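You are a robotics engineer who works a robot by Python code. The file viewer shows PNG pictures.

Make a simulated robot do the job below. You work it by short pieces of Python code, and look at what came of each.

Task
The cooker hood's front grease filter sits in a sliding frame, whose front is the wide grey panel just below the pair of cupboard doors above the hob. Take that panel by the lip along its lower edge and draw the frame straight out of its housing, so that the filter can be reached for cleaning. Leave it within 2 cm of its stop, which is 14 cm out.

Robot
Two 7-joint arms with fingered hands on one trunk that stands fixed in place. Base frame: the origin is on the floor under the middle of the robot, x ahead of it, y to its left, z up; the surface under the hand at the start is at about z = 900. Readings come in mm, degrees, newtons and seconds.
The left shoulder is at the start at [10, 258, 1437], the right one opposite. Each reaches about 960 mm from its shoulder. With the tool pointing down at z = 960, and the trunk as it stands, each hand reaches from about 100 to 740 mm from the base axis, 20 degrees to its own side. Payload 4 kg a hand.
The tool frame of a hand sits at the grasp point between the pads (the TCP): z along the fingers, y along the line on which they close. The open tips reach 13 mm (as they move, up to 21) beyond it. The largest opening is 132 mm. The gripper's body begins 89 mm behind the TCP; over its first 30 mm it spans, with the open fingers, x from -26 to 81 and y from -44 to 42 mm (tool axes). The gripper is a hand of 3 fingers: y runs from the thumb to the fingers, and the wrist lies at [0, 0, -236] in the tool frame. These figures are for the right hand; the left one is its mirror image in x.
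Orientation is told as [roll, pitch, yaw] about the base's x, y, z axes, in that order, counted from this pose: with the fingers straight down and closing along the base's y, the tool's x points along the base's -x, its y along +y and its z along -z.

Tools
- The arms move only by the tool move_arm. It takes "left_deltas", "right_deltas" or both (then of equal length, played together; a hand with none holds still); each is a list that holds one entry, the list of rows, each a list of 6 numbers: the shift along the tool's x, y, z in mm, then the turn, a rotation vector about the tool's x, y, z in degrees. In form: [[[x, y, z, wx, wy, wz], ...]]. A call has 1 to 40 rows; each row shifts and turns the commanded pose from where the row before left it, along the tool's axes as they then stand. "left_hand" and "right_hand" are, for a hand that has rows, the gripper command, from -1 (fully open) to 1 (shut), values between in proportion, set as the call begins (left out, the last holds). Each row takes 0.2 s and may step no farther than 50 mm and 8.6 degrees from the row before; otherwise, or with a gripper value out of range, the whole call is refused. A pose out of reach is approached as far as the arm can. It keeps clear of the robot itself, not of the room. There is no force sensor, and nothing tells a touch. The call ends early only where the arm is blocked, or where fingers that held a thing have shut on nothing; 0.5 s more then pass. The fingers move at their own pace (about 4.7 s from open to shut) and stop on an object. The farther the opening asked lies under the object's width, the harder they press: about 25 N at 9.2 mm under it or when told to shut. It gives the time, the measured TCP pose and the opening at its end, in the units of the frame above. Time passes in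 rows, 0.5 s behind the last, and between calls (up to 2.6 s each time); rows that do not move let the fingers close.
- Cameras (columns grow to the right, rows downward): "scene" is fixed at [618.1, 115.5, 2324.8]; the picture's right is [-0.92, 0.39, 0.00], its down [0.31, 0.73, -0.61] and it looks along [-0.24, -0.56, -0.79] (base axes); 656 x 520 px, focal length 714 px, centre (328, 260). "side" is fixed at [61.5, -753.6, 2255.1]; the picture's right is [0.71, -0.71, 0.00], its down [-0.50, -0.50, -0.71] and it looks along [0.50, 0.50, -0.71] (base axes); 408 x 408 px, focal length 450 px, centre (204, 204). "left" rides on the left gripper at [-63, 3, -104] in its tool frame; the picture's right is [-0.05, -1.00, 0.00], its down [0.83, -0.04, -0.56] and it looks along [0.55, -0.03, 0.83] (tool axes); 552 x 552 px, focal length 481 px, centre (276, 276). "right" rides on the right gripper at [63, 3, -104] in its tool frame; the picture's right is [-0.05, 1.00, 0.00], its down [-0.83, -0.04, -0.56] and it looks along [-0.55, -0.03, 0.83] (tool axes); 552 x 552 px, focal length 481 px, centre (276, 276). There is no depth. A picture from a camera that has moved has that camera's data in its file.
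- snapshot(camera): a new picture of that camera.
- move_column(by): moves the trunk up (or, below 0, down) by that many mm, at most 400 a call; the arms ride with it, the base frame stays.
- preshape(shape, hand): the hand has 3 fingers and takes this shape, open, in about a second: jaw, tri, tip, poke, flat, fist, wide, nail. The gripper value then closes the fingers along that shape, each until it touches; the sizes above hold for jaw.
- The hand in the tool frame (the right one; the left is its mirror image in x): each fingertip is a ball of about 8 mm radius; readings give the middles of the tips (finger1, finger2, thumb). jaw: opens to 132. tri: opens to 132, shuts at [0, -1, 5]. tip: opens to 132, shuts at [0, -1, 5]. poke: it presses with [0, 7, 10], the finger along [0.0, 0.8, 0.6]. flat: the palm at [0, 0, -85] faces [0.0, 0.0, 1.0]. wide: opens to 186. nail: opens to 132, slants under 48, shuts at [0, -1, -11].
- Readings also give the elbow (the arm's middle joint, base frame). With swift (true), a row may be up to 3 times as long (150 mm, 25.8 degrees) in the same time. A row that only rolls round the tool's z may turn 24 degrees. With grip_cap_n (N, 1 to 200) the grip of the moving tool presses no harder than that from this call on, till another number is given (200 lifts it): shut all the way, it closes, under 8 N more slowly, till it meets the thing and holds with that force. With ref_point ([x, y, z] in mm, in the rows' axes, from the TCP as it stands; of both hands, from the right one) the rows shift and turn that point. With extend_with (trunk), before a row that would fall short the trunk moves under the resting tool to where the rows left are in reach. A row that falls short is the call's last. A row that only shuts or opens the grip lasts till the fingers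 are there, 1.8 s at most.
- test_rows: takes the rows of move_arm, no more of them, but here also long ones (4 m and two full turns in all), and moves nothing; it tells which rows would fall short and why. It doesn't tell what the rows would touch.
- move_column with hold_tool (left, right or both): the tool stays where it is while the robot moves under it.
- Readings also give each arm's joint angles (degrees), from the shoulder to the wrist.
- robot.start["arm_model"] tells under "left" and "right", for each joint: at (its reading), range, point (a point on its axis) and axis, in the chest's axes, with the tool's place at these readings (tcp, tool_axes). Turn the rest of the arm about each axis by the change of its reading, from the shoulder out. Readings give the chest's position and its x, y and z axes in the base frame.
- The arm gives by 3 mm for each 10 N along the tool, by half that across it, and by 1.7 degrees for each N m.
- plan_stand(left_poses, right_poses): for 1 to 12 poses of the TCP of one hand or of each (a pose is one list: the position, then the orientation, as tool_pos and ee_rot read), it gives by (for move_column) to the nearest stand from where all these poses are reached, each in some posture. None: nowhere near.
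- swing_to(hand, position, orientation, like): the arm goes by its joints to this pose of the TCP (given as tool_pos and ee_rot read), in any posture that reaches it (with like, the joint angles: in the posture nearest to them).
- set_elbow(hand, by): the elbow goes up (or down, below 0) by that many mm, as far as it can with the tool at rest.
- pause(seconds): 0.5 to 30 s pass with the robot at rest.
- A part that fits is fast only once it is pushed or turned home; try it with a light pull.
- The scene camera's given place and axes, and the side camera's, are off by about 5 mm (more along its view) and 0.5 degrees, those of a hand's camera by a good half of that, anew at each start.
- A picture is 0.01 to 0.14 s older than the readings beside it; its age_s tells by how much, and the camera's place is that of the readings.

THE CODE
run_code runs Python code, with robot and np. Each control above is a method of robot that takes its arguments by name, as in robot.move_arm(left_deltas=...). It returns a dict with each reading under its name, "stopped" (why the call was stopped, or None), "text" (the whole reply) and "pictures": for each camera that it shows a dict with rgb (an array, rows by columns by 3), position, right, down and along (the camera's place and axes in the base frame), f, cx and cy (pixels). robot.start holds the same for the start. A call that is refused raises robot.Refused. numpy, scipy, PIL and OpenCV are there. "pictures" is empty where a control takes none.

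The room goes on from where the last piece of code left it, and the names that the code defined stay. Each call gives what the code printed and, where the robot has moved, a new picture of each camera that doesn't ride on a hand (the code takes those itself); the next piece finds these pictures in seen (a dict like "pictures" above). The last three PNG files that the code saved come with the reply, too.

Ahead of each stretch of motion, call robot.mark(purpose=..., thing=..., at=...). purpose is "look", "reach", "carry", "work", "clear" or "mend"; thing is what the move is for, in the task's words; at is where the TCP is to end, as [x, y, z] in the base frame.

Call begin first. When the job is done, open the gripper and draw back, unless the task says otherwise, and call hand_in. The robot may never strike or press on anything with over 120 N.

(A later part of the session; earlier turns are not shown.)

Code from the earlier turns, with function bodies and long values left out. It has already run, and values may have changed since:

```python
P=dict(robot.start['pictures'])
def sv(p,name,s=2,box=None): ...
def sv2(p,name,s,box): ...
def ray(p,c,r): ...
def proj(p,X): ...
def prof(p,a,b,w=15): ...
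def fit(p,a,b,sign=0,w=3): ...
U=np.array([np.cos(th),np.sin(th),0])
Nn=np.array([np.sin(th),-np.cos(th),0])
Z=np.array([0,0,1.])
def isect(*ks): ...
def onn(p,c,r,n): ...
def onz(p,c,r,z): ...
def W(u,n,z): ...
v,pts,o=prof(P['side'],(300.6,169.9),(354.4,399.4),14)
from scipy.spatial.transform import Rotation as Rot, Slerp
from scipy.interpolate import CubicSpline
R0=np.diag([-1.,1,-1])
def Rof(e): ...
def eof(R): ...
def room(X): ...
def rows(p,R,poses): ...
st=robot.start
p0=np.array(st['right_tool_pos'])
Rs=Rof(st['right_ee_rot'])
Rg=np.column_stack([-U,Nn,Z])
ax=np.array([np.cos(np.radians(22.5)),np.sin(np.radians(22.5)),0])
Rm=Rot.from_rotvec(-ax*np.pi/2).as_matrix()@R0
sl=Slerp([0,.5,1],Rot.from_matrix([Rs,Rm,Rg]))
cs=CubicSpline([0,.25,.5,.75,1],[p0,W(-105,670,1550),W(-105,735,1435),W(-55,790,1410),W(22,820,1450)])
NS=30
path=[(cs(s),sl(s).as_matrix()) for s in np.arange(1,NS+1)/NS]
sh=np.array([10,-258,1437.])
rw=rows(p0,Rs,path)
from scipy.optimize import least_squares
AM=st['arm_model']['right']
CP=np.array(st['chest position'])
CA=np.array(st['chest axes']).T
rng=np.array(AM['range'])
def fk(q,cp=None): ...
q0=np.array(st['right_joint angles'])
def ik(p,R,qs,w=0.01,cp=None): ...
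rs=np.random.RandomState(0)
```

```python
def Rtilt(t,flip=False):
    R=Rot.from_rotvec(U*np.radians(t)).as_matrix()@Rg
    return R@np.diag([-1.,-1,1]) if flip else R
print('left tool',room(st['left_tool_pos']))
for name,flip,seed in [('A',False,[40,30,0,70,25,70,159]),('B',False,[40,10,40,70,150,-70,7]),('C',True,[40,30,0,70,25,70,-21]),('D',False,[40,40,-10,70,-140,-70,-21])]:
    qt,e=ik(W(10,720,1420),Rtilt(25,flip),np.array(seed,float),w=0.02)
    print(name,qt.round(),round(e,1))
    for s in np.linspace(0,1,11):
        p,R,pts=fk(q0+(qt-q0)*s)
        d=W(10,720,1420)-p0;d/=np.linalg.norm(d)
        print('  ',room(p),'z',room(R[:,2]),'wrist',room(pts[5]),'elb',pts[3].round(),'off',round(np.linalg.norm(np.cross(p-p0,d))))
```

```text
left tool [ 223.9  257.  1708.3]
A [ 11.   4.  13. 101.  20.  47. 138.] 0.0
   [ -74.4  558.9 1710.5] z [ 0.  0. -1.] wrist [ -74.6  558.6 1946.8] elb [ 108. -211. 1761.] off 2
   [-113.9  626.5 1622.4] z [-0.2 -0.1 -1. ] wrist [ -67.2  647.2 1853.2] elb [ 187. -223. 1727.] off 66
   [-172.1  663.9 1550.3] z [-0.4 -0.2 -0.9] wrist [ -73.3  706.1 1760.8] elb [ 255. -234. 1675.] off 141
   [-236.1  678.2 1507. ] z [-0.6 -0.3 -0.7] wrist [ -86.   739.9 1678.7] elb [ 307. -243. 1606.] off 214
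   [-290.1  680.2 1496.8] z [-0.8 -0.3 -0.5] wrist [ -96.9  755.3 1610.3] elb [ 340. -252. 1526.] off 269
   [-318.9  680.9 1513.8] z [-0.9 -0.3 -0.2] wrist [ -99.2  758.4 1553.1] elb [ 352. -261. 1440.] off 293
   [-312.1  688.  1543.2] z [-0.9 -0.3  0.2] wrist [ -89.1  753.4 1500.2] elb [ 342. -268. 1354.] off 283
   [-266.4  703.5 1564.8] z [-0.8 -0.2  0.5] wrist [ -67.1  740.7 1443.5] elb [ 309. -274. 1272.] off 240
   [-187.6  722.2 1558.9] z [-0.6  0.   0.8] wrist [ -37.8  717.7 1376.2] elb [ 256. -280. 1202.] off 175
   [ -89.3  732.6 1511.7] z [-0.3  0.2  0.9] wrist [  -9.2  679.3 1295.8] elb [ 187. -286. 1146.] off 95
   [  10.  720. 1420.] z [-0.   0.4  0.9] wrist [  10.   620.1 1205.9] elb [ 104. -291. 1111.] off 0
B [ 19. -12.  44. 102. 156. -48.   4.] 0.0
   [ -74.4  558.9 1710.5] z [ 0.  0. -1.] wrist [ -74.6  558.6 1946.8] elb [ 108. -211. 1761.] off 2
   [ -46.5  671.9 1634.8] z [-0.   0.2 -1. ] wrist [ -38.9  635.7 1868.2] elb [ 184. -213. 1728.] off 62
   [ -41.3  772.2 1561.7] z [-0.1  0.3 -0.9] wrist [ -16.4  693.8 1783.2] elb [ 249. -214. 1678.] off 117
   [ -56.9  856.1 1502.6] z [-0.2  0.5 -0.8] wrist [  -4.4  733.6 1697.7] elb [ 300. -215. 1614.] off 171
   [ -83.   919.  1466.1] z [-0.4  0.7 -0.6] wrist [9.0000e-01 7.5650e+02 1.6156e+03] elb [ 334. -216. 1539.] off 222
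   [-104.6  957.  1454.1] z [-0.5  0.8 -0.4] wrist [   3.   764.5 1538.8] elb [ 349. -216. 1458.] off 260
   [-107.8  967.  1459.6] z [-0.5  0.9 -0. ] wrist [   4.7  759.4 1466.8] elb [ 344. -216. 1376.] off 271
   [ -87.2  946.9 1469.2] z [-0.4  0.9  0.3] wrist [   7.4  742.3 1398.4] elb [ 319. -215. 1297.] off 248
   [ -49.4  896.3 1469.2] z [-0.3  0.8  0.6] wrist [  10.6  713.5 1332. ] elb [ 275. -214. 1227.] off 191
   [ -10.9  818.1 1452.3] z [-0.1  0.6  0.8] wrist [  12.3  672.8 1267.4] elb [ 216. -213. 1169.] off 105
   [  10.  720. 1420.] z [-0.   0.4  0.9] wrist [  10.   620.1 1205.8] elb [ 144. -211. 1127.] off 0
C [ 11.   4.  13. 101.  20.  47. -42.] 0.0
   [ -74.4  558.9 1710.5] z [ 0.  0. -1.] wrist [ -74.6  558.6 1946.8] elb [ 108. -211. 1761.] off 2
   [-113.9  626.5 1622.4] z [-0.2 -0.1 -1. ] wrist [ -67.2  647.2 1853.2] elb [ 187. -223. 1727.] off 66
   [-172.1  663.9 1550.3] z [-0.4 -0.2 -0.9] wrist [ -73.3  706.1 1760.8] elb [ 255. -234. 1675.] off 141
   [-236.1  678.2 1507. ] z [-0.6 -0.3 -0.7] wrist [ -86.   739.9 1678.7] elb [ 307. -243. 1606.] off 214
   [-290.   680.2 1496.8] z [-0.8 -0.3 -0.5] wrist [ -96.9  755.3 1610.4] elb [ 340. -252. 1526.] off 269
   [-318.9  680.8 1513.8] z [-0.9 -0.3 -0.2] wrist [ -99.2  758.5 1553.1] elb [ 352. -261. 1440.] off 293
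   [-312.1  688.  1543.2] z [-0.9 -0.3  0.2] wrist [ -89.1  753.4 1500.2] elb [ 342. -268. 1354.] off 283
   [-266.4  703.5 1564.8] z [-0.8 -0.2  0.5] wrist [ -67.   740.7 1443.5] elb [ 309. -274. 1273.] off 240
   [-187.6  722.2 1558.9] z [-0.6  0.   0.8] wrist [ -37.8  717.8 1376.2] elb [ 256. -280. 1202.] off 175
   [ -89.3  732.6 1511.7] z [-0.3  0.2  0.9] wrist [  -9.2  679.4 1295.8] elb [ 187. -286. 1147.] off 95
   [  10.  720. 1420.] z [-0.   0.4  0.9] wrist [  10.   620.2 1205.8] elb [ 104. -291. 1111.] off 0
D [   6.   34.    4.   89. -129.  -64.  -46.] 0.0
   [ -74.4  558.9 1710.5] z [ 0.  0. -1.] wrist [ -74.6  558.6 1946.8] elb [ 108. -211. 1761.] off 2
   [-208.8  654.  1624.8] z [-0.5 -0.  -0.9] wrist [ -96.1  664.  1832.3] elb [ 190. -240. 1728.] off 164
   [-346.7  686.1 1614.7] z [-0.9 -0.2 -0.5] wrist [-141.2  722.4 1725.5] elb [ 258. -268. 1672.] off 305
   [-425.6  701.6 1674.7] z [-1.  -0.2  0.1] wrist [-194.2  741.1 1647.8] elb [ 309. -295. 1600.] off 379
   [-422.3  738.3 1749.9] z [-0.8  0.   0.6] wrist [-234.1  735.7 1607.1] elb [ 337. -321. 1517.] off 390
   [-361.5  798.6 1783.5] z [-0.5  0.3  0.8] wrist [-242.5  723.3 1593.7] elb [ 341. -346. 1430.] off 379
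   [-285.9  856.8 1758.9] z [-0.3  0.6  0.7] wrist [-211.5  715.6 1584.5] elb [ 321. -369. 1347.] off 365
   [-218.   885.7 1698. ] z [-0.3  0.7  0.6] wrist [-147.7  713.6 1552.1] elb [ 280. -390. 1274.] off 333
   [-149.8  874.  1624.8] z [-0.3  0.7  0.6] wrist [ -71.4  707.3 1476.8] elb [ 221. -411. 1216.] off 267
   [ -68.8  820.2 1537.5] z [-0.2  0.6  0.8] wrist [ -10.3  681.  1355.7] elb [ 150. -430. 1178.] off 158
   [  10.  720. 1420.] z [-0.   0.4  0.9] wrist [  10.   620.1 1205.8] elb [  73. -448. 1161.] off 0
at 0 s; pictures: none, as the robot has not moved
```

```python
Rc=Rtilt(0,True)
print([robot.plan_stand(right_poses=[[*map(float,W(22,n,z)),*map(float,eof(Rc))]]).get('by') for n,z in ((820,1450),(820,1525),(680,1525),(680,1450))])
def optpath(pe,Re,seed,K=16):
    qe,e=ik(pe,Re,np.array(seed,float),w=0.02)
    Q=q0+(qe-q0)*np.linspace(0,1,K+1)[:,None]
    def full(x): return np.vstack([q0,x.reshape(-1,7),qe])
    def clr(X,r):
        dn=810-X@Nn;dz=1515-X[2]
        d=np.hypot(max(dn,0),max(dz,0))+min(max(dn,dz),0)
        return max(0,r-d)
    def f(x):
        Q=full(x);F=[fk(q) for q in Q];T=np.array([a[0] for a in F]);o=[]
        for k in range(1,K):
            p,R,pts=F[k]
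            o.append(np.r_[(Q[k+1]-2*Q[k]+Q[k-1])*1.5,(T[k+1]-2*T[k]+T[k-1])*.5,(Q[k+1]-Q[k-1])*.25,(T[k+1]-T[k-1])*.1,clr(p,100 if k<K-2 else 60),clr(pts[5],150)])
        return np.concatenate(o)
    sp=np.zeros((22*(K-1),7*(K-1)))
    for k in range(K-1): sp[22*k:22*k+22,max(0,7*(k-1)):7*(k+2)]=1
    s=least_squares(f,np.clip(Q[1:-1],rng[:,0]+1,rng[:,1]-1).ravel(),jac_sparsity=sp,bounds=(np.tile(rng[:,0],K-1),np.tile(rng[:,1],K-1)),max_nfev=40)
    return full(s.x)
cands={}
for name,flip,seed in [('C',True,[40,30,0,50,25,80,-21]),('A',False,[40,40,-20,50,45,85,150])]:
    Q=optpath(W(22,820,1440),Rtilt(0,flip),seed)
    print(name)
    for q in Q:
        p,R,pts=fk(q);print('  ',q.round(),room(p).round(),'z',room(R[:,2]),'wr',room(pts[5]).round(),'elb',pts[3].round())
    c=CubicSpline(np.linspace(0,1,len(Q)),Q);NS=36
    dp=p0-fk(q0)[0]
    path=[(fk(c(s))[0]+dp*(1-s),fk(c(s))[1]) for s in np.arange(1,NS+1)/NS]
    rw=rows(p0,Rs,path);cands[name]=path
    a=np.array(rw);print(np.linalg.norm(a[:,:3],axis=1).max(),np.linalg.norm(a[:,3:],axis=1).max(),np.linalg.norm(a[:,:3],axis=1).sum(),np.linalg.norm(a[:,3:],axis=1).sum())
    print(robot.test_rows(right_deltas=[rw])['text'])
```

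```text
[-400.0, -300.0, 0.0, 0.0]
C
   [165. -13. 112.  70.  20. 115.  31.] [ -74.  559. 1710.] z [ 0.  0. -1.] wr [ -75.  559. 1947.] elb [ 108. -211. 1761.]
   [156. -16. 103.  70.  23. 115.  27.] [ -66.  577. 1692.] z [-0.1 -0.  -1. ] wr [ -36.  577. 1926.] elb [ 154. -191. 1740.]
   [147. -19.  94.  69.  26. 115.  23.] [ -58.  593. 1673.] z [-0.2 -0.  -1. ] wr [1.000e+00 5.940e+02 1.902e+03] elb [ 196. -177. 1712.]
   [137. -21.  86.  69.  28. 115.  19.] [ -49.  606. 1656.] z [-0.4 -0.  -0.9] wr [  38.  610. 1876.] elb [ 232. -166. 1680.]
   [128. -22.  77.  69.  30. 115.  15.] [ -40.  619. 1638.] z [-0.5 -0.  -0.9] wr [  74.  623. 1846.] elb [ 263. -158. 1645.]
   [119. -23.  69.  68.  32. 115.  12.] [ -31.  629. 1621.] z [-0.6 -0.  -0.8] wr [ 109.  634. 1812.] elb [ 288. -154. 1606.]
   [111. -23.  61.  68.  34. 115.   8.] [ -20.  638. 1604.] z [-0.7 -0.  -0.7] wr [ 144.  644. 1774.] elb [ 308. -151. 1565.]
   [102. -23.  53.  68.  35. 114.   4.] [  -9.  645. 1587.] z [-0.8 -0.  -0.6] wr [ 177.  649. 1732.] elb [ 323. -149. 1523.]
   [ 94. -23.  45.  68.  36. 113.   1.] [   3.  651. 1570.] z [-0.9  0.  -0.5] wr [ 210.  650. 1684.] elb [ 331. -147. 1480.]
   [ 85. -22.  38.  68.  36. 111.  -3.] [  16.  657. 1553.] z [-0.9  0.  -0.3] wr [ 238.  651. 1632.] elb [ 333. -147. 1436.]
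   [ 77. -21.  31.  68.  36. 109.  -7.] [  27.  665. 1536.] z [-1.   0.1 -0.2] wr [ 260.  653. 1574.] elb [ 332. -153. 1393.]
   [ 70. -18.  25.  67.  35. 107. -11.] [  35.  676. 1519.] z [-1.   0.1  0. ] wr [ 271.  662. 1510.] elb [ 328. -168. 1352.]
   [ 63. -12.  19.  64.  33. 105. -14.] [  38.  693. 1503.] z [-1.   0.   0.3] wr [ 265.  682. 1437.] elb [ 322. -196. 1312.]
   [ 57.  -5.  13.  59.  31. 103. -18.] [  38.  716. 1487.] z [-0.8  0.   0.5] wr [ 239.  712. 1362.] elb [ 312. -236. 1279.]
   [ 52.   4.   8.  54.  28. 100. -22.] [  35.  746. 1472.] z [-0.6 -0.   0.8] wr [ 188.  748. 1292.] elb [ 298. -286. 1255.]
   [ 48.  14.   1.  47.  25.  96. -26.] [  29.  781. 1457.] z [-0.4 -0.   0.9] wr [ 114.  785. 1236.] elb [ 278. -341. 1242.]
   [ 46.  24.  -6.  41.  21.  92. -30.] [  22.  820. 1440.] z [0. 0. 1.] wr [  22.  820. 1204.] elb [ 256. -396. 1244.]
19.47079698813092 10.265783158463195 417.1733892055805 188.10600533726938
every row is in reach
right fingertips at the last pose, as now bent (base frame): [[552.0, -501.0, 1448.0], [535.0, -518.0, 1448.0], [649.0, -615.0, 1447.0]]
A
   [165. -13. 112.  70.  20. 115.  31.] [ -74.  559. 1710.] z [ 0.  0. -1.] wr [ -75.  559. 1947.] elb [ 108. -211. 1761.]
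   [156. -17. 102.  70.  24. 115.  39.] [ -67.  577. 1691.] z [-0.1  0.  -1. ] wr [ -39.  577. 1926.] elb [ 155. -190. 1739.]
   [146. -19.  93.  70.  27. 115.  46.] [ -59.  593. 1672.] z [-0.2 -0.  -1. ] wr [  -4.  594. 1902.] elb [ 198. -175. 1711.]
   [136. -21.  84.  71.  30. 115.  53.] [ -51.  607. 1654.] z [-0.3 -0.  -0.9] wr [  31.  608. 1876.] elb [ 235. -164. 1677.]
   [127. -22.  74.  71.  33. 115.  60.] [ -42.  619. 1636.] z [-0.5 -0.  -0.9] wr [  66.  620. 1847.] elb [ 267. -157. 1639.]
   [117. -23.  65.  71.  36. 115.  67.] [ -33.  629. 1619.] z [-0.6 -0.  -0.8] wr [ 100.  630. 1814.] elb [ 293. -152. 1598.]
   [108. -23.  56.  71.  38. 115.  74.] [ -23.  637. 1602.] z [-0.7 -0.  -0.7] wr [ 135.  637. 1778.] elb [ 313. -150. 1554.]
   [ 99. -23.  48.  72.  40. 115.  80.] [ -12.  644. 1584.] z [-0.8  0.  -0.6] wr [ 169.  641. 1736.] elb [ 326. -149. 1509.]
   [ 90. -22.  39.  72.  42. 114.  87.] [  -0.  651. 1567.] z [-0.9  0.  -0.5] wr [ 201.  644. 1690.] elb [ 334. -152. 1463.]
   [ 82. -20.  31.  72.  43. 113.  94.] [  11.  658. 1550.] z [-0.9  0.  -0.4] wr [ 230.  646. 1638.] elb [ 337. -160. 1417.]
   [ 73. -16.  23.  71.  44. 111. 100.] [  21.  666. 1533.] z [-1.   0.1 -0.2] wr [ 252.  651. 1579.] elb [ 335. -174. 1372.]
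   [ 66. -12.  15.  70.  45. 110. 107.] [  29.  678. 1516.] z [-1.   0.1  0. ] wr [ 264.  661. 1513.] elb [ 329. -197. 1329.]
   [ 59.  -5.   7.  67.  44. 108. 114.] [  33.  694. 1499.] z [-1.   0.1  0.3] wr [ 261.  682. 1438.] elb [ 318. -232. 1292.]
   [ 54.   3.   0.  62.  44. 106. 121.] [  34.  717. 1484.] z [-0.9  0.   0.5] wr [ 236.  710. 1362.] elb [ 304. -276. 1263.]
   [ 50.  12.  -7.  57.  43. 103. 128.] [  32.  747. 1470.] z [-0.7  0.   0.8] wr [ 186.  746. 1291.] elb [ 285. -327. 1247.]
   [ 47.  22. -15.  51.  42.  99. 135.] [  28.  782. 1456.] z [-0.4 -0.   0.9] wr [ 113.  784. 1235.] elb [ 263. -380. 1243.]
   [ 45.  33. -24.  45.  40.  94. 143.] [  22.  820. 1440.] z [0. 0. 1.] wr [  22.  820. 1204.] elb [ 240. -430. 1252.]
19.0706993034287 9.576604844142324 414.20939425210014 235.6766605345161
every row is in reach
right fingertips at the last pose, as now bent (base frame): [[639.0, -623.0, 1448.0], [656.0, -606.0, 1448.0], [542.0, -509.0, 1447.0]]
at 0 s; pictures: scene, side
```

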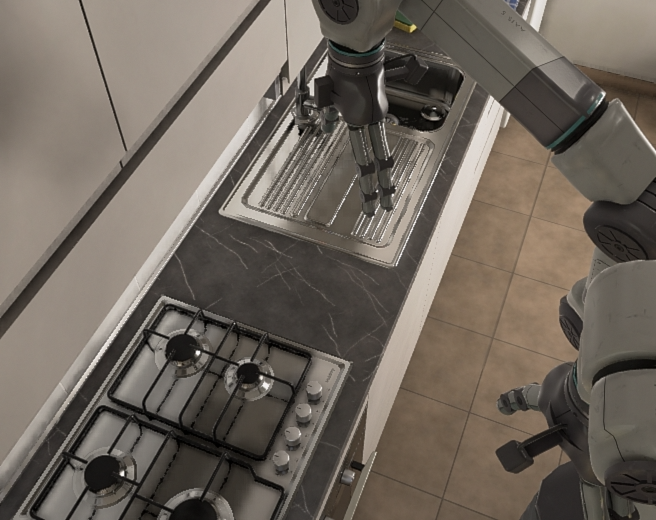

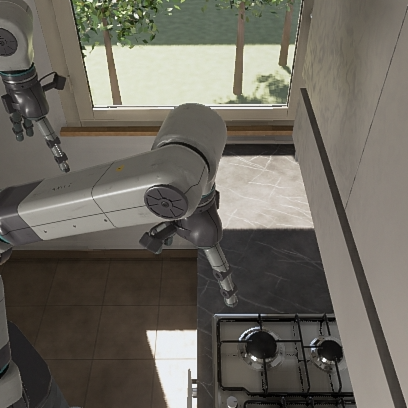

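```python
pa=[(p0,Rs)]+cands['A']
S=np.linspace(0,1,len(pa))
PP=np.array([a[0] for a in pa])
PP=PP-U[None]*(85*np.sin(np.pi*S))[:,None]+(W(0,-20,-5))[None]*(S**3)[:,None]-Z[None]*(25*np.sin(np.pi*S**2))[:,None]
sl=Slerp(S,Rot.from_matrix([a[1] for a in pa]));cs=CubicSpline(S,PP)
ang=np.r_[0,np.cumsum([np.linalg.norm(r[3:]) for r in rows(p0,Rs,pa[1:])])]
NS=33
wv=np.ones(NS);wv[[0,-1]]=.4;wv[[1,-2]]=.75
ss=np.interp(np.cumsum(wv)/wv.sum()*ang[-1],ang,S)
path1=[(cs(s),sl(min(s,1)).as_matrix()) for s in ss]
rw1=rows(p0,Rs,path1);a=np.array(rw1);print(np.linalg.norm(a[:,:3],axis=1).max(),np.linalg.norm(a[:,3:],axis=1).max())
for q,Sx in path1[::2]: print(room(q).round(),'wr',room(q-236*Sx[:,2]).round(),'tips',room(q+Sx@[0,82,13]).round(),room(q+Sx@[0,-84,13]).round(),'cam',room(q+Sx@[80,0,-104]).round())
print(robot.test_rows(right_deltas=[rows(p0,Rs,path1+[(W(22,820,1480),Rg),(W(22,820,1530),Rg),(W(22,680,1530),Rg),(W(22,680,1460),Rg),(W(22,600,1420),Rg)])])['text'])
```

```text
15.177001191693561 7.529605778333616
[ -77.  564. 1703.] wr [ -71.  564. 1939.] tips [ -17.  509. 1688.] [-139.  621. 1692.] cam [-128.  505. 1808.]
[ -85.  580. 1686.] wr [ -55.  580. 1920.] tips [ -16.  538. 1664.] [-158.  622. 1682.] cam [-112.  511. 1794.]
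[ -93.  596. 1665.] wr [ -34.  597. 1893.] tips [ -21.  572. 1633.] [-174.  621. 1672.] cam [ -90.  520. 1772.]
[-100.  612. 1642.] wr [ -10.  613. 1861.] tips [ -30.  605. 1599.] [-183.  618. 1662.] cam [ -66.  532. 1741.]
[-104.  625. 1618.] wr [  17.  626. 1821.] tips [ -41.  636. 1565.] [-182.  613. 1650.] cam [ -41.  546. 1702.]
[-103.  636. 1593.] wr [  50.  636. 1773.] tips [ -52.  663. 1533.] [-172.  607. 1634.] cam [ -15.  560. 1655.]
[ -95.  644. 1566.] wr [  87.  641. 1717.] tips [ -60.  686. 1504.] [-152.  601. 1613.] cam [  10.  574. 1601.]
[ -82.  651. 1540.] wr [ 125.  642. 1653.] tips [ -62.  705. 1481.] [-126.  596. 1589.] cam [  32.  587. 1543.]
[ -66.  658. 1516.] wr [ 160.  644. 1584.] tips [ -60.  722. 1464.] [ -97.  594. 1562.] cam [  49.  602. 1486.]
[ -48.  668. 1495.] wr [ 186.  651. 1512.] tips [ -53.  739. 1454.] [ -70.  596. 1536.] cam [  57.  620. 1433.]
[ -33.  680. 1478.] wr [ 199.  665. 1440.] tips [ -46.  757. 1449.] [ -46.  603. 1512.] cam [  56.  643. 1388.]
[ -20.  696. 1465.] wr [ 197.  686. 1372.] tips [ -38.  775. 1448.] [ -26.  616. 1492.] cam [  44.  670. 1353.]
[  -9.  715. 1455.] wr [ 179.  711. 1312.] tips [ -27.  796. 1450.] [ -11.  633. 1476.] cam [  26.  699. 1330.]
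[1.000e+00 7.380e+02 1.448e+03] wr [ 147.  738. 1262.] tips [ -14.  819. 1453.] [1.000e+00 6.540e+02 1.464e+03] cam [   3.  729. 1317.]
[  10.  761. 1443.] wr [ 104.  764. 1226.] tips [   0.  843. 1454.] [  10.  677. 1456.] cam [ -22.  758. 1316.]
[  18.  786. 1438.] wr [  53.  788. 1205.] tips [  14.  868. 1451.] [  18.  702. 1450.] cam [ -46.  785. 1323.]
[  22.  800. 1435.] wr [  22.  800. 1199.] tips [  22.  882. 1448.] [  22.  716. 1448.] cam [ -58.  800. 1331.]
right hand would fall short: row 9 (row 9: the arm would meet the robot's body; short by 6.0 mm and 3.0 degrees; another posture of the arm reaches the last pose; with extend_with the robot looks for a place from which the rows are in reach)
right fingertips at the last pose, as now bent (base frame): [[484.0, -468.0, 1428.0], [501.0, -451.0, 1428.0], [387.0, -354.0, 1427.0]]
at 0 s; pictures: scene, side
```

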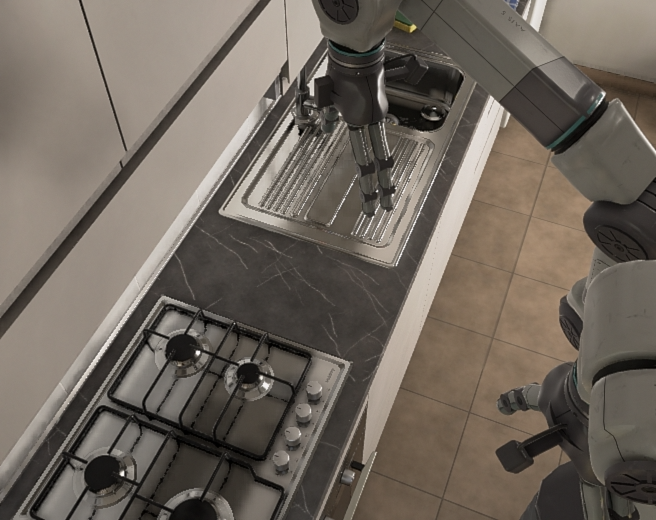

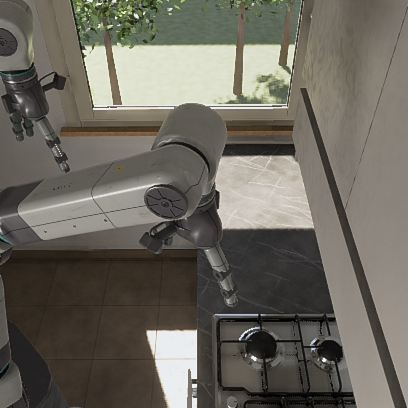

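```python
def mk(key,du,dn,dz,NS=33):
    pa=[(p0,Rs)]+cands[key];S=np.linspace(0,1,len(pa));PP=np.array([a[0] for a in pa])
    early=np.sin(np.pi*np.clip(S/.7,0,1))
    PP=PP-U[None]*(du*np.sin(np.pi*S))[:,None]+(W(0,-20,-5))[None]*(S**3)[:,None]-Z[None]*(25*np.sin(np.pi*S**2))[:,None]+W(0,dn,dz)[None]*early[:,None]
    sl=Slerp(S,Rot.from_matrix([a[1] for a in pa]));cs=CubicSpline(S,PP)
    ang=np.r_[0,np.cumsum([np.linalg.norm(r[3:]) for r in rows(p0,Rs,pa[1:])])]
    wv=np.ones(NS);wv[[0,-1]]=.4;wv[[1,-2]]=.75
    ss=np.interp(np.cumsum(wv)/wv.sum()*ang[-1],ang,S)
    return [(cs(s),sl(min(s,1)).as_matrix()) for s in ss]
tail=[(W(22,820,1480),Rg),(W(22,820,1530),Rg),(W(22,680,1530),Rg),(W(22,680,1460),Rg),(W(22,600,1420),Rg)]
for du in (0,40,80):
  for dn in (0,25):
    for dz in (0,-30,-60):
        t=robot.test_rows(right_deltas=[rows(p0,Rs,mk('A',du,dn,dz)+tail)])['text'].split('\n')[0]
        print(du,dn,dz,t[:150])
```

```text
0 0 0 right hand would fall short: row 8 (row 8: the arm would meet the robot's body; short by 13.0 mm and 7.0 degrees; another posture of the arm reaches t
0 0 -30 right hand would fall short: row 7 (row 7: the arm would meet the robot's body; short by 17.0 mm and 8.0 degrees; another posture of the arm reaches t
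0 0 -60 right hand would fall short: row 7 (row 7: the arm would meet the robot's body; short by 19.0 mm and 7.0 degrees; another posture of the arm reaches t
0 25 0 right hand would fall short: row 12 (row 12: the arm would meet the robot's body; short by 14.0 mm and 7.0 degrees; another posture of the arm reaches
0 25 -30 right hand would fall short: row 13 (row 13: the arm would meet the robot's body; short by 7.0 mm and 4.0 degrees; another posture of the arm reaches 
0 25 -60 right hand would fall short: row 8 (row 8: the arm would meet the robot's body; short by 18.0 mm and 7.0 degrees; another posture of the arm reaches t
40 0 0 right hand would fall short: row 8 (row 8: the arm would meet the robot's body; short by 6.0 mm and 3.0 degrees; another posture of the arm reaches th
40 0 -30 right hand would fall short: row 9 (row 9: the arm would meet the robot's body; short by 16.0 mm and 8.0 degrees; another posture of the arm reaches t
40 0 -60 right hand would fall short: row 6, 11 (row 6: the arm would meet the robot's body; short by 10.0 mm and 4.0 degrees; another posture of the arm reach
40 25 0 right hand would fall short: row 11 (row 11: the arm would meet the robot's body; short by 13.0 mm and 7.0 degrees; another posture of the arm reaches
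40 25 -30 right hand would fall short: row 9 (row 9: the arm would meet the robot's body; short by 8.0 mm and 4.0 degrees; another posture of the arm reaches th
40 25 -60 right hand would fall short: row 11 (row 11: the arm would meet the robot's body; short by 14.0 mm and 7.0 degrees; another posture of the arm reaches
80 0 0 right hand would fall short: row 9 (row 9: the arm would meet the robot's body; short by 7.0 mm and 4.0 degrees; another posture of the arm reaches th
80 0 -30 right hand would fall short: row 9 (row 9: the arm would meet the robot's body; short by 16.0 mm and 8.0 degrees; another posture of the arm reaches t
80 0 -60 right hand would fall short: row 9 (row 9: the arm would meet the robot's body; short by 9.0 mm and 4.0 degrees; another posture of the arm reaches th
80 25 0 right hand would fall short: row 10 (row 10: the arm would meet the robot's body; short by 14.0 mm and 8.0 degrees; another posture of the arm reaches
80 25 -30 right hand would fall short: row 9 (row 9: the arm would meet the robot's body; short by 7.0 mm and 3.0 degrees; another posture of the arm reaches th
80 25 -60 right hand would fall short: row 10 (row 10: the arm would meet the robot's body; short by 15.0 mm and 7.0 degrees; another posture of the arm reaches
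at 0 s; pictures: scene, side
```

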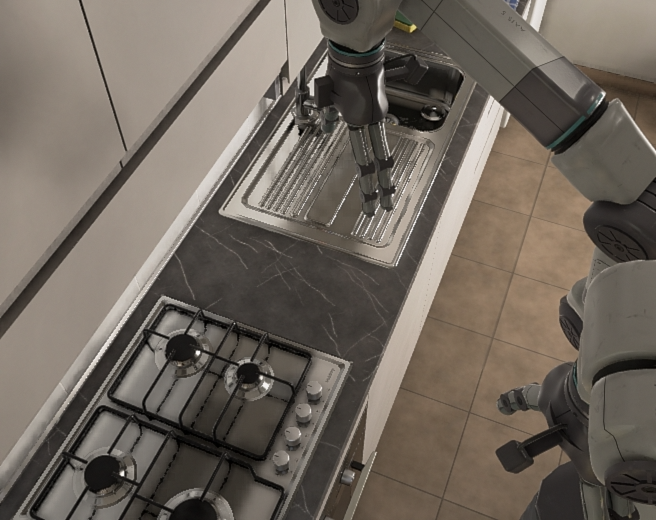

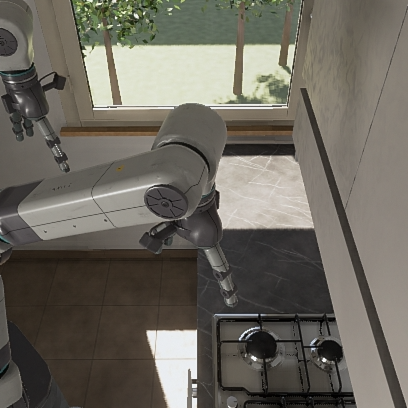

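```python
LT=np.array([340,-98,1704.])
def optpath2(pe,Re,seed,j6max=100,j2min=-10,K=16):
    qe,e=ik(pe,Re,np.array(seed,float),w=0.02)
    Q=q0+(qe-q0)*np.linspace(0,1,K+1)[:,None]
    def full(x): return np.vstack([q0,x.reshape(-1,7),qe])
    def clr(X,r):
        dn=810-X@Nn;dz=1515-X[2]
        d=np.hypot(max(dn,0),max(dz,0))+min(max(dn,dz),0)
        return max(0,r-d)
    def f(x):
        Q=full(x);F=[fk(q) for q in Q];T=np.array([a[0] for a in F]);o=[]
        for k in range(1,K):
            p,R,pts=F[k];r=min(1,k/4)
            o.append(np.r_[(Q[k+1]-2*Q[k]+Q[k-1])*2.5,(T[k+1]-2*T[k]+T[k-1])*.5,(Q[k+1]-Q[k-1])*.5,(T[k+1]-T[k-1])*.08,clr(p,110 if k<K-2 else 70),clr(pts[5],150),
               3*max(0,Q[k,5]-(115+(j6max-115)*r)),3*max(0,(-13+(j2min+13)*r)-Q[k,1])])
        return np.concatenate(o)
    sp=np.zeros((24*(K-1),7*(K-1)))
    for k in range(K-1): sp[24*k:24*k+24,max(0,7*(k-1)):7*(k+2)]=1
    s=least_squares(f,np.clip(Q[1:-1],rng[:,0]+1,rng[:,1]-1).ravel(),jac_sparsity=sp,bounds=(np.tile(rng[:,0],K-1),np.tile(rng[:,1],K-1)),max_nfev=40)
    return full(s.x)
def topath(Q,NS=33):
    c=CubicSpline(np.linspace(0,1,len(Q)),Q);dp=p0-fk(q0)[0]
    S=np.linspace(0,1,101);pa=[fk(c(s))[:2] for s in S]
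    ang=np.r_[0,np.cumsum([np.hypot(np.linalg.norm(r[3:]),np.linalg.norm(r[:3])/5) for r in rows(*pa[0],pa[1:])])]
    wv=np.ones(NS);wv[[0,-1]]=.4;wv[[1,-2]]=.75
    ss=np.interp(np.cumsum(wv)/wv.sum()*ang[-1],ang,S)
    return [(fk(c(s))[0]+dp*(1-s),Rot.from_matrix(fk(c(s))[1]).as_matrix()) for s in ss]
C2={}
for j6,j2 in ((100,-10),(90,0),(105,5)):
    Q=optpath2(W(22,800,1435),Rg,[40,40,-20,50,45,85,150],j6,j2)
    print(j6,j2)
    for q in Q[::2]:
        p,R,pts=fk(q);print('  ',q.round(),room(p).round(),'z',room(R[:,2]),'wr',room(pts[5]).round(),'elb',pts[3].round(),round(np.linalg.norm(pts[3]-LT)))
    C2[j6,j2]=Q
    for NS in (31,33,35):
        pth=topath(Q,NS);a=np.array(rows(p0,Rs,pth));print(NS,np.linalg.norm(a[:,:3],axis=1).max().round(1),np.linalg.norm(a[:,3:],axis=1).max().round(1),np.linalg.norm(a[:,:3],axis=1).sum().round(),robot.test_rows(right_deltas=[rows(p0,Rs,pth+tail)])['text'].split('\n')[0][:160])
```

```text
100 -10
   [165. -13. 112.  70.  20. 115.  31.] [ -74.  559. 1710.] z [ 0.  0. -1.] wr [ -75.  559. 1947.] elb [ 108. -211. 1761.] 264
   [149. -12.  89.  67.  30. 107.  46.] [-130.  639. 1698.] z [-0.2  0.1 -1. ] wr [ -88.  605. 1928.] elb [ 185. -219. 1728.] 198
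   [131. -11.  69.  67.  39. 101.  60.] [-161.  688. 1691.] z [-0.5  0.2 -0.9] wr [ -52.  639. 1895.] elb [ 258. -223. 1670.] 153
   [113. -11.  50.  70.  45. 100.  73.] [-152.  700. 1683.] z [-0.7  0.2 -0.7] wr [  17.  658. 1843.] elb [ 315. -219. 1587.] 170
   [ 94. -11.  32.  74.  48. 100.  85.] [-108.  696. 1666.] z [-0.9  0.1 -0.4] wr [ 104.  660. 1765.] elb [ 345. -213. 1489.] 244
   [ 77.  -9.  17.  77.  49. 100.  98.] [ -47.  687. 1631.] z [-1.   0.1 -0.1] wr [ 186.  654. 1657.] elb [ 346. -215. 1389.] 336
   [ 61.  -2.   3.  77.  48. 100. 111.] [   7.  688. 1579.] z [-1.   0.1  0.3] wr [ 233.  664. 1516.] elb [ 323. -247. 1299.] 432
   [ 48.  13.  -9.  68.  44.  98. 125.] [  30.  726. 1510.] z [-0.7  0.   0.7] wr [ 188.  724. 1335.] elb [ 278. -331. 1238.] 525
   [ 39.  34. -22.  54.  39.  92. 139.] [  22.  800. 1435.] z [ 0. -0.  1.] wr [  22.  800. 1199.] elb [ 217. -438. 1233.] 593
31 24.5 8.8 560.0 right hand would fall short: row 14 (row 14: the arm would meet the robot's body; short by 12.0 mm and 5.0 degrees; another posture of the arm reaches the last 
33 22.9 8.2 560.0 right hand would fall short: row 15 (row 15: the arm would meet the robot's body; short by 15.0 mm and 7.0 degrees; another posture of the arm reaches the last 
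35 21.6 7.7 560.0 right hand would fall short: row 16 (row 16: the arm would meet the robot's body; short by 16.0 mm and 7.0 degrees; another posture of the arm reaches the last 
90 0
   [165. -13. 112.  70.  20. 115.  31.] [ -74.  559. 1710.] z [ 0.  0. -1.] wr [ -75.  559. 1947.] elb [ 108. -211. 1761.] 264
   [149.  -7.  83.  70.  33. 103.  46.] [-206.  656. 1692.] z [-0.1  0.2 -1. ] wr [-171.  612. 1922.] elb [ 181. -247. 1733.] 220
   [129.  -3.  61.  73.  44.  92.  60.] [-289.  700. 1687.] z [-0.5  0.2 -0.8] wr [-170.  646. 1884.] elb [ 264. -271. 1666.] 192
   [108.  -1.  42.  81.  51.  90.  73.] [-288.  696. 1688.] z [-0.8  0.1 -0.6] wr [-104.  660. 1832.] elb [ 328. -275. 1563.] 227
   [86. -0. 26. 89. 54. 90. 85.] [-225.  682. 1676.] z [-0.9  0.1 -0.3] wr [-1.000e+00  6.610e+02  1.749e+03] elb [ 352. -270. 1441.] 314
   [65.  1. 13. 93. 52. 90. 98.] [-134.  676. 1640.] z [-1.   0.1  0.1] wr [ 101.  659. 1623.] elb [ 332. -271. 1324.] 417
   [ 49.   7.   1.  90.  49.  90. 111.] [ -47.  686. 1582.] z [-0.9  0.1  0.5] wr [ 160.  670. 1469.] elb [ 286. -299. 1240.] 508
   [ 40.  19.  -8.  76.  44.  91. 125.] [   9.  729. 1510.] z [-0.5  0.   0.8] wr [ 137.  723. 1312.] elb [ 242. -364. 1210.] 570
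   [ 39.  34. -22.  54.  39.  92. 139.] [  22.  800. 1435.] z [ 0. -0.  1.] wr [  22.  800. 1199.] elb [ 217. -438. 1233.] 593
31 32.2 9.7 755.0 right hand would fall short: row 17 (row 17: the arm would meet the robot's body; short by 30.0 mm and 8.0 degrees; another posture of the arm reaches the last 
33 30.2 9.1 755.0 right hand would fall short: row 18 (row 18: the arm would meet the robot's body; short by 27.0 mm and 7.0 degrees; another posture of the arm reaches the last 
35 28.4 8.6 756.0 right hand would fall short: row 19 (row 19: the arm would meet the robot's body; short by 26.0 mm and 7.0 degrees; another posture of the arm reaches the last 
105 5
   [165. -13. 112.  70.  20. 115.  31.] [ -74.  559. 1710.] z [ 0.  0. -1.] wr [ -75.  559. 1947.] elb [ 108. -211. 1761.] 264
   [151.  -4.  85.  69.  37. 110.  46.] [-187.  647. 1682.] z [ 0.   0.1 -1. ] wr [-194.  623. 1917.] elb [ 176. -265. 1736.] 237
   [133.   2.  62.  71.  52. 106.  60.] [-263.  693. 1664.] z [-0.2  0.2 -1. ] wr [-217.  650. 1892.] elb [ 248. -300. 1679.] 223
   [113.   4.  43.  77.  61. 105.  73.] [-271.  700. 1662.] z [-0.5  0.2 -0.8] wr [-150.  660. 1862.] elb [ 312. -305. 1591.] 238
   [ 92.   4.  26.  85.  65. 105.  85.] [-219.  692. 1656.] z [-0.8  0.1 -0.6] wr [ -32.  661. 1797.] elb [ 347. -298. 1479.] 301
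   [ 73.   5.  11.  89.  63. 105.  98.] [-134.  684. 1627.] z [-1.   0.1 -0.2] wr [  93.  658. 1685.] elb [ 343. -293. 1367.] 389
   [ 56.   8.  -2.  87.  59. 104. 111.] [ -49.  687. 1574.] z [-1.   0.1  0.2] wr [ 182.  664. 1528.] elb [ 309. -305. 1278.] 475
   [ 45.  19. -12.  74.  51. 100. 125.] [   2.  726. 1507.] z [-0.7  0.   0.7] wr [ 166.  722. 1336.] elb [ 261. -361. 1229.] 548
   [ 39.  34. -22.  54.  39.  92. 139.] [  22.  800. 1435.] z [ 0. -0.  1.] wr [  22.  800. 1199.] elb [ 217. -438. 1233.] 593
31 31.7 9.9 700.0 right hand would fall short: row 16 (row 16: the arm would meet the robot's body; short by 5.0 mm and 2.0 degrees; another posture of the arm reaches the last p
33 29.7 9.3 699.0 right hand would fall short: row 17 (row 17: the arm would meet the robot's body; short by 8.0 mm and 2.0 degrees; another posture of the arm reaches the last p
35 27.9 8.8 699.0 right hand would fall short: row 18 (row 18: the arm would meet the robot's body; short by 6.0 mm and 2.0 degrees; another posture of the arm reaches the last p
at 0 s; pictures: scene, side
```

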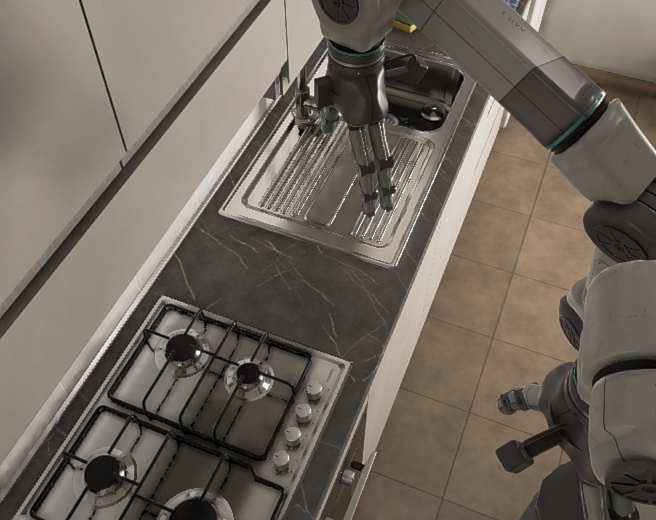

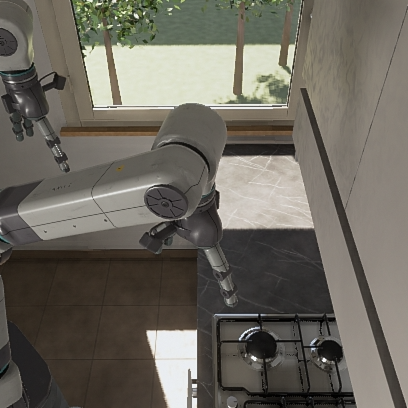

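```python
def trace(pth,step=2):
    q=q0.copy();out=[]
    for i,(p,R) in enumerate(pth):
        q,e=ik(p,R,q,w=0.05);out.append(q)
        if step and i%step==0: print('  ',i+1,q.round(),round(e,1),fk(q)[2][3].round(),round(np.linalg.norm(fk(q)[2][3]-LT)))
    return np.array(out)
for key in ((100,-10),(105,5)):
    pth=topath(C2[key],35);trace(pth)
    rw=rows(p0,Rs,pth)
    lw=[[0,40,0,0,0,0]]*5+[[0]*6]*30
    r=robot.test_rows(right_deltas=[rw],left_deltas=[lw]);print(r['text'],list(r.keys()))
    for roll in (-60,40):
        p2=[(p,R@Rot.from_euler('z',roll*np.sin(np.pi*(i+1)/35),degrees=True).as_matrix()) for i,(p,R) in enumerate(pth)]
        print(roll,robot.test_rows(right_deltas=[rows(p0,Rs,p2)])['text'].split('\n')[0][:150])
```

```text
1 [165. -13. 111.  70.  21. 114.  33.] 0.0 [ 112. -213. 1760.] 262
   3 [162. -11. 107.  68.  21. 110.  41.] 0.0 [ 127. -222. 1756.] 252
   5 [158. -10. 103.  67.  21. 106.  49.] 0.0 [ 146. -229. 1749.] 239
   7 [153. -10.  99.  65.  21. 101.  59.] 0.0 [ 168. -232. 1739.] 221
   9 [148. -10.  95.  64.  19.  97.  68.] 0.0 [ 193. -230. 1725.] 199
   11 [142. -12.  91.  64.  17.  93.  79.] 0.0 [ 221. -219. 1704.] 170
   13 [135. -15.  86.  65.  14.  91.  91.] 0.0 [ 248. -200. 1675.] 140
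   15 [127. -20.  83.  66.  11.  89. 102.] 0.0 [ 272. -174. 1640.] 120
   17 [128. -23.  95.  65.  -6.  89. 121.] 0.2 [ 269. -155. 1636.] 114
   19 [132. -23. 114.  63. -27.  93. 142.] 0.0 [ 262. -152. 1643.] 113
   21 [129. -23. 124.  62. -40.  98. 156.] 0.0 [ 274. -150. 1626.] 115
   23 [122. -23. 126.  60. -49. 102. 166.] 0.0 [ 296. -149. 1590.] 132
   25 [111. -22. 122.  56. -55. 106. 171.] 0.0 [ 320. -156. 1539.] 176
   27 [ 98. -20. 110.  52. -56. 106. 172.] 0.0 [ 338. -168. 1470.] 244
   29 [ 85. -16.  96.  48. -55. 105. 172.] 0.0 [ 344. -194. 1403.] 316
   31 [ 75. -10.  86.  43. -57. 104. 172.] 0.0 [ 339. -231. 1349.] 379
   33 [ 67.  -2.  77.  38. -58. 103. 172.] 0.0 [ 326. -275. 1308.] 434
   35 [ 63.   2.  72.  36. -59. 102. 172.] 0.0 [ 316. -302. 1291.] 462
left hand would fall short: row 4, 5 (row 4: joint 1, 6 at its end (1 is at the shoulder); short by 11.0 mm and 1.0 degrees; no clear posture reaches the last pose from here; it does with the tool turned by [-15.0, 0.0, 0.0] degrees about the base axes; with extend_with the robot looks for a place from which the rows are in reach)
right hand would fall short: row 16 (row 16: the arm would meet the robot's body; short by 16.0 mm and 7.0 degrees; another posture of the arm reaches the last pose; with extend_with the robot looks for a place from which the rows are in reach)
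left fingertips at the last pose, as now bent (base frame): [[350.0, 253.0, 1704.0], [326.0, 253.0, 1704.0], [338.0, 104.0, 1705.0]]
right fingertips at the last pose, as now bent (base frame): [[625.0, -609.0, 1443.0], [642.0, -592.0, 1443.0], [528.0, -495.0, 1442.0]] ['stopped', 'text', 'left hand would fall short', 'right hand would fall short', 'left fingertips at the last pose, as now bent (base frame)', 'right fingertips at the last pose, as now bent (base frame)', 'pictures']
-60 right hand would fall short: row 16 (row 16: the arm would meet the robot's body; short by 15.0 mm and 6.0 degrees; another posture of the arm reaches
40 right hand would fall short: row 16 (row 16: the arm would meet the robot's body; short by 6.0 mm and 3.0 degrees; another posture of the arm reaches 
   1 [165. -12. 111.  70.  21. 114.  33.] 0.0 [ 110. -216. 1761.] 265
   3 [163.  -8. 107.  70.  23. 111.  40.] 0.0 [ 117. -241. 1761.] 271
   5 [161.  -4. 102.  69.  25. 108.  49.] 0.0 [ 126. -265. 1759.] 277
   7 [159.  -1.  97.  67.  26. 103.  58.] 0.0 [ 136. -284. 1754.] 280
   9 [156.   1.  92.  67.  27.  99.  67.] 0.0 [ 152. -294. 1746.] 275
   11 [151.  -0.  88.  67.  26.  93.  78.] 0.0 [ 177. -289. 1734.] 253
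   13 [144.  -4.  83.  70.  24.  88.  90.] 0.0 [ 210. -265. 1714.] 212
   15 [135. -11.  79.  74.  21.  84. 102.] 0.0 [ 247. -226. 1681.] 159
   17 [125. -18.  75.  78.  17.  81. 114.] 0.0 [ 279. -184. 1636.] 126
   19 [109. -23.  63.  82.  21.  81. 120.] 0.1 [ 313. -152. 1554.] 162
   21 [ 88. -23.  45.  85.  28.  83. 122.] 0.0 [ 333. -146. 1448.] 261
   23 [ 75. -23.  37.  84.  26.  84. 130.] 0.0 [ 327. -143. 1380.] 327
   25 [ 66. -21.  33.  79.  21.  85. 138.] 0.0 [ 317. -155. 1328.] 381
   27 [ 58. -15.  30.  73.  15.  86. 144.] 0.0 [ 308. -186. 1286.] 429
   29 [ 52.  -8.  27.  65.  10.  88. 149.] 0.0 [ 297. -228. 1254.] 471
   31 [ 48.   1.  24.  57.   5.  89. 153.] 0.0 [ 283. -275. 1233.] 507
   33 [ 45.   9.  20.  50.   0.  89. 156.] 0.0 [ 269. -323. 1224.] 535
   35 [ 44.  14.  18.  45.  -3.  89. 157.] 0.0 [ 260. -350. 1223.] 548
left hand would fall short: row 4, 5, 6, 7, 8, 9, 10, 11, 12, 13, 14, 15, 16, 17, 18, 19, 20, 21, 22, 23, 24, 25, 26, 27, 28, 29, 30, 31, 32, 33, 34, 35 (row 4: joint 1, 6 at its end (1 is at the shoulder); short by 11.0 mm and 1.0 degrees; no clear posture reaches the last pose from here; it does with the tool turned by [-15.0, 0.0, 0.0] degrees about the base axes; with extend_with the robot looks for a place from which the rows are in reach)
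right hand would fall short: row 18 (row 18: the arm would meet the robot's body; short by 6.0 mm and 2.0 degrees; another posture of the arm reaches the last pose; with extend_with the robot looks for a place from which the rows are in reach)
left fingertips at the last pose, as now bent (base frame): [[350.0, 253.0, 1704.0], [326.0, 253.0, 1704.0], [338.0, 104.0, 1705.0]]
right fingertips at the last pose, as now bent (base frame): [[625.0, -609.0, 1443.0], [642.0, -592.0, 1443.0], [528.0, -495.0, 1442.0]] ['stopped', 'text', 'left hand would fall short', 'right hand would fall short', 'left fingertips at the last pose, as now bent (base frame)', 'right fingertips at the last pose, as now bent (base frame)', 'pictures']
-60 right hand would fall short: row 18 (row 18: the arm would meet the robot's body; short by 11.0 mm and 3.0 degrees; another posture of the arm reaches
40 every row is in reach
at 0 s; pictures: scene, side
```

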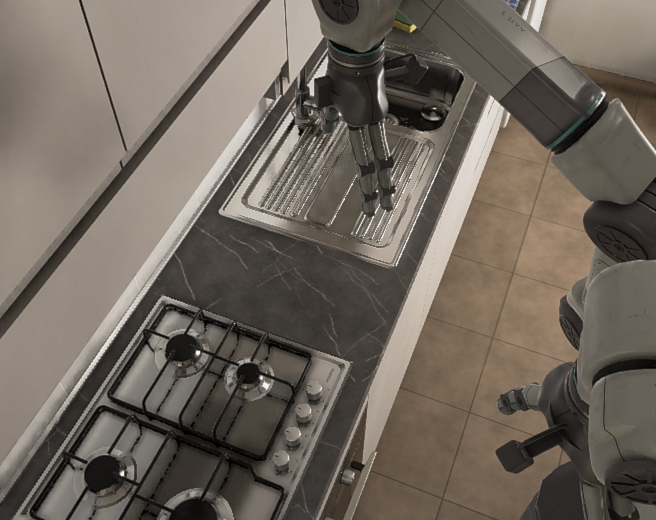

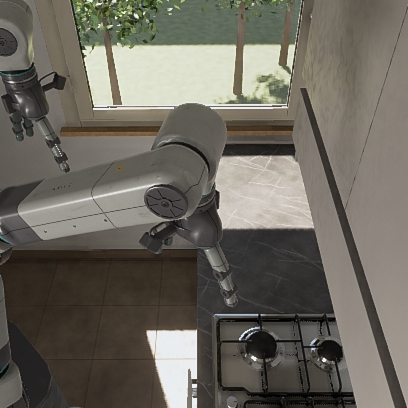

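```python
def mk3(u1,u2,z1,z2,NS=35):
    wv=np.ones(NS);wv[[0,-1]]=.4;wv[[1,-2]]=.75;ss=np.cumsum(wv)/wv.sum()
    cw=CubicSpline([0,.25,.5,.75,1],[p0-236*Rs[:,2],W(u1,650,z1),W(u2,665,z2),W((u2+22)/2+10,715,1290),W(22,800,1199)])
    Rend=Rot.from_rotvec(-Nn*np.pi).as_matrix()@Rs
    sgn=1 if (Rot.from_rotvec(Nn*np.pi/2).as_matrix()@Rs)[:,2]@U<0 else -1
    rv=Rot.from_matrix(Rend.T@Rg).as_rotvec()
    out=[]
    for s in ss:
        R=Rot.from_rotvec(sgn*Nn*np.pi*s).as_matrix()@Rs@Rot.from_rotvec(rv*s).as_matrix()
        out.append((cw(s)+236*R[:,2],R))
    return out
for prm in [(-120,-60,1760,1500),(-150,-100,1760,1500),(-90,-20,1760,1500),(-120,-60,1720,1470),(-60,20,1740,1480)]:
    pth=mk3(*prm);Q=trace(pth,0);a=np.array(rows(p0,Rs,pth))
    print(prm,'j2min',Q[:,1].min().round(),'j6',Q[3:,5].max().round(),'dL',min(np.linalg.norm(fk(q)[2][3]-LT) for q in Q).round(),Q[-1].round(),np.linalg.norm(a[:,:3],axis=1).max().round(1),np.linalg.norm(a[:,3:],axis=1).max().round(1),np.linalg.norm(a[:,:3],axis=1).sum().round())
    for NS in (32,35): print('   ',robot.test_rows(right_deltas=[rows(p0,Rs,mk3(*prm,NS)+tail)])['text'].split('\n')[0][:150])
```

```text
(-120, -60, 1760, 1500) j2min -23.0 j6 104.0 dL 121.0 [ 59.   3.  62.  37. -49.  99. 170.] 39.6 6.8 721.0
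    right hand would fall short: row 14 (row 14: the arm would meet the robot's body; short by 10.0 mm and 7.0 degrees; another posture of the arm reaches
    right hand would fall short: row 14 (row 14: the arm would meet the robot's body; short by 4.0 mm and 3.0 degrees; another posture of the arm reaches 
(-150, -100, 1760, 1500) j2min -21.0 j6 103.0 dL 131.0 [ 52.   6.  42.  40. -28.  94. 166.] 43.1 6.8 786.0
    every row is in reach
    every row is in reach
(-90, -20, 1760, 1500) j2min -23.0 j6 104.0 dL 115.0 [ 63.   2.  72.  36. -59. 102. 172.] 36.3 6.8 659.0
    right hand would fall short: row 11 (row 11: the arm would meet the robot's body; short by 12.0 mm and 6.0 degrees; another posture of the arm reaches
    right hand would fall short: row 12 (row 12: the arm would meet the robot's body; short by 12.0 mm and 6.0 degrees; another posture of the arm reaches
(-120, -60, 1720, 1470) j2min -23.0 j6 100.0 dL 123.0 [ 58.   3.  60.  37. -47.  98. 170.] 42.5 6.8 724.0
    right hand would fall short: row 14 (row 14: the arm would meet the robot's body; short by 8.0 mm and 6.0 degrees; another posture of the arm reaches 
    every row is in reach
(-60, 20, 1740, 1480) j2min -23.0 j6 104.0 dL 113.0 [ 62.   2.  72.  36. -59. 102. 172.] 34.4 6.8 607.0
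    right hand would fall short: row 9 (row 9: the arm would meet the robot's body; short by 8.0 mm and 3.0 degrees; another posture of the arm reaches th
    right hand would fall short: row 10 (row 10: the arm would meet the robot's body; short by 6.0 mm and 3.0 degrees; another posture of the arm reaches
at 0 s; pictures: scene, side
```

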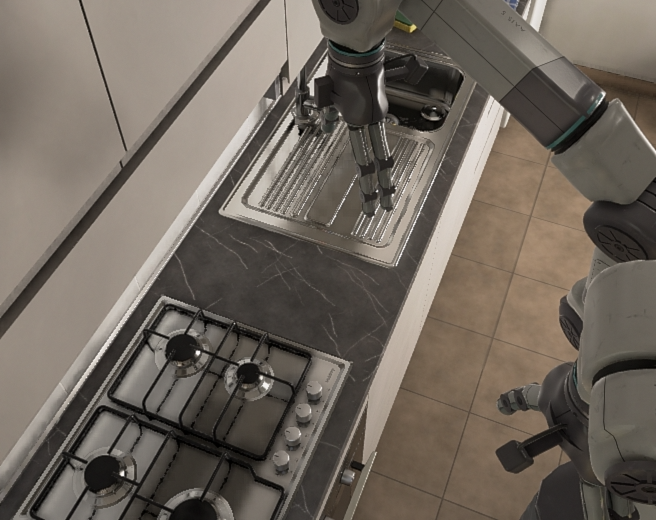

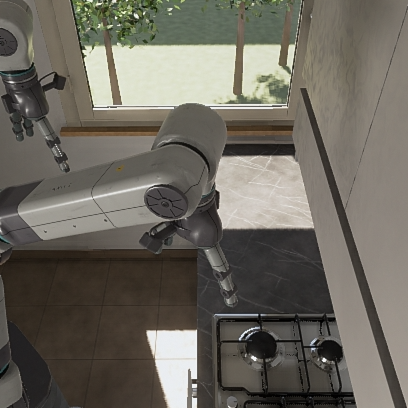

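```python
pth=mk3(-160,-125,1750,1485,35);rw=rows(p0,Rs,pth);a=np.array(rw)
print(np.linalg.norm(a[:,:3],axis=1).max())
def dist(X):
    dn=808-X@Nn;dz=(1515 if X@U>-420 else 1460)-X[2];return np.hypot(max(dn,0),max(dz,0))
cl=min(dist(p+R@np.array(v)) for p,R in pth for v in ([0,82,21],[0,-84,21],[90,0,-104],[0,0,-236]))
t=robot.test_rows(right_deltas=[rw])['text'];print(cl,t)
if t.startswith('every row') and cl>40:
    robot.mark(purpose='reach',thing='lip along the lower edge of the grey panel',at=[float(x) for x in pth[-1][0]])
    r=robot.move_arm(right_deltas=[rw],right_hand=0.1);print(r['text'])
    s1=robot.snapshot(camera='right')['pictures']['right'];sv(s1,'a.png',2)
```

```text
43.46191367632457
53.60060945396094 every row is in reach
right fingertips at the last pose, as now bent (base frame): [[625.0, -609.0, 1443.0], [642.0, -592.0, 1443.0], [528.0, -495.0, 1442.0]]
time_s: 7.5
left_tool_pos: [340.3, -23.2, 1708.3]
left_ee_rot: [0.0, 0.0, 0.0]
left_opening: 132.1
left_shape: jaw
left_fingertips: [[-11.8, 74.6, 5.3], [11.5, 73.7, 5.1], [0.2, -74.4, 3.7]]
left_joint angles: [165.8, -2.0, -137.9, 52.6, -8.9, 115.1, -52.3]
left_elbow: [117.4, 226.1, 1757.4]
right_tool_pos: [583.8, -550.6, 1436.8]
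right_ee_rot: [180.0, -0.3, 45.0]
right_opening: 59.0
right_shape: jaw
right_fingertips: [[12.2, 37.2, 5.5], [-12.4, 37.3, 5.2], [0.5, -39.4, 3.9]]
right_joint angles: [48.3, 9.0, 30.8, 43.3, -16.7, 90.5, 162.4]
right_elbow: [277.3, -326.4, 1234.0]
right joints allow a turn about the tool's z of: [10.0, -340.0]
trunk travel left (down, up): [-462.0, 0.0]
chest position: [-27.7, -2.2, 1435.3]
chest axes: [[1.0, 0.0, -0.0027], [0.0, 1.0, 0.0014], [0.0027, -0.0014, 1.0]]
at 8 s; pictures: scene, side, a.png
```

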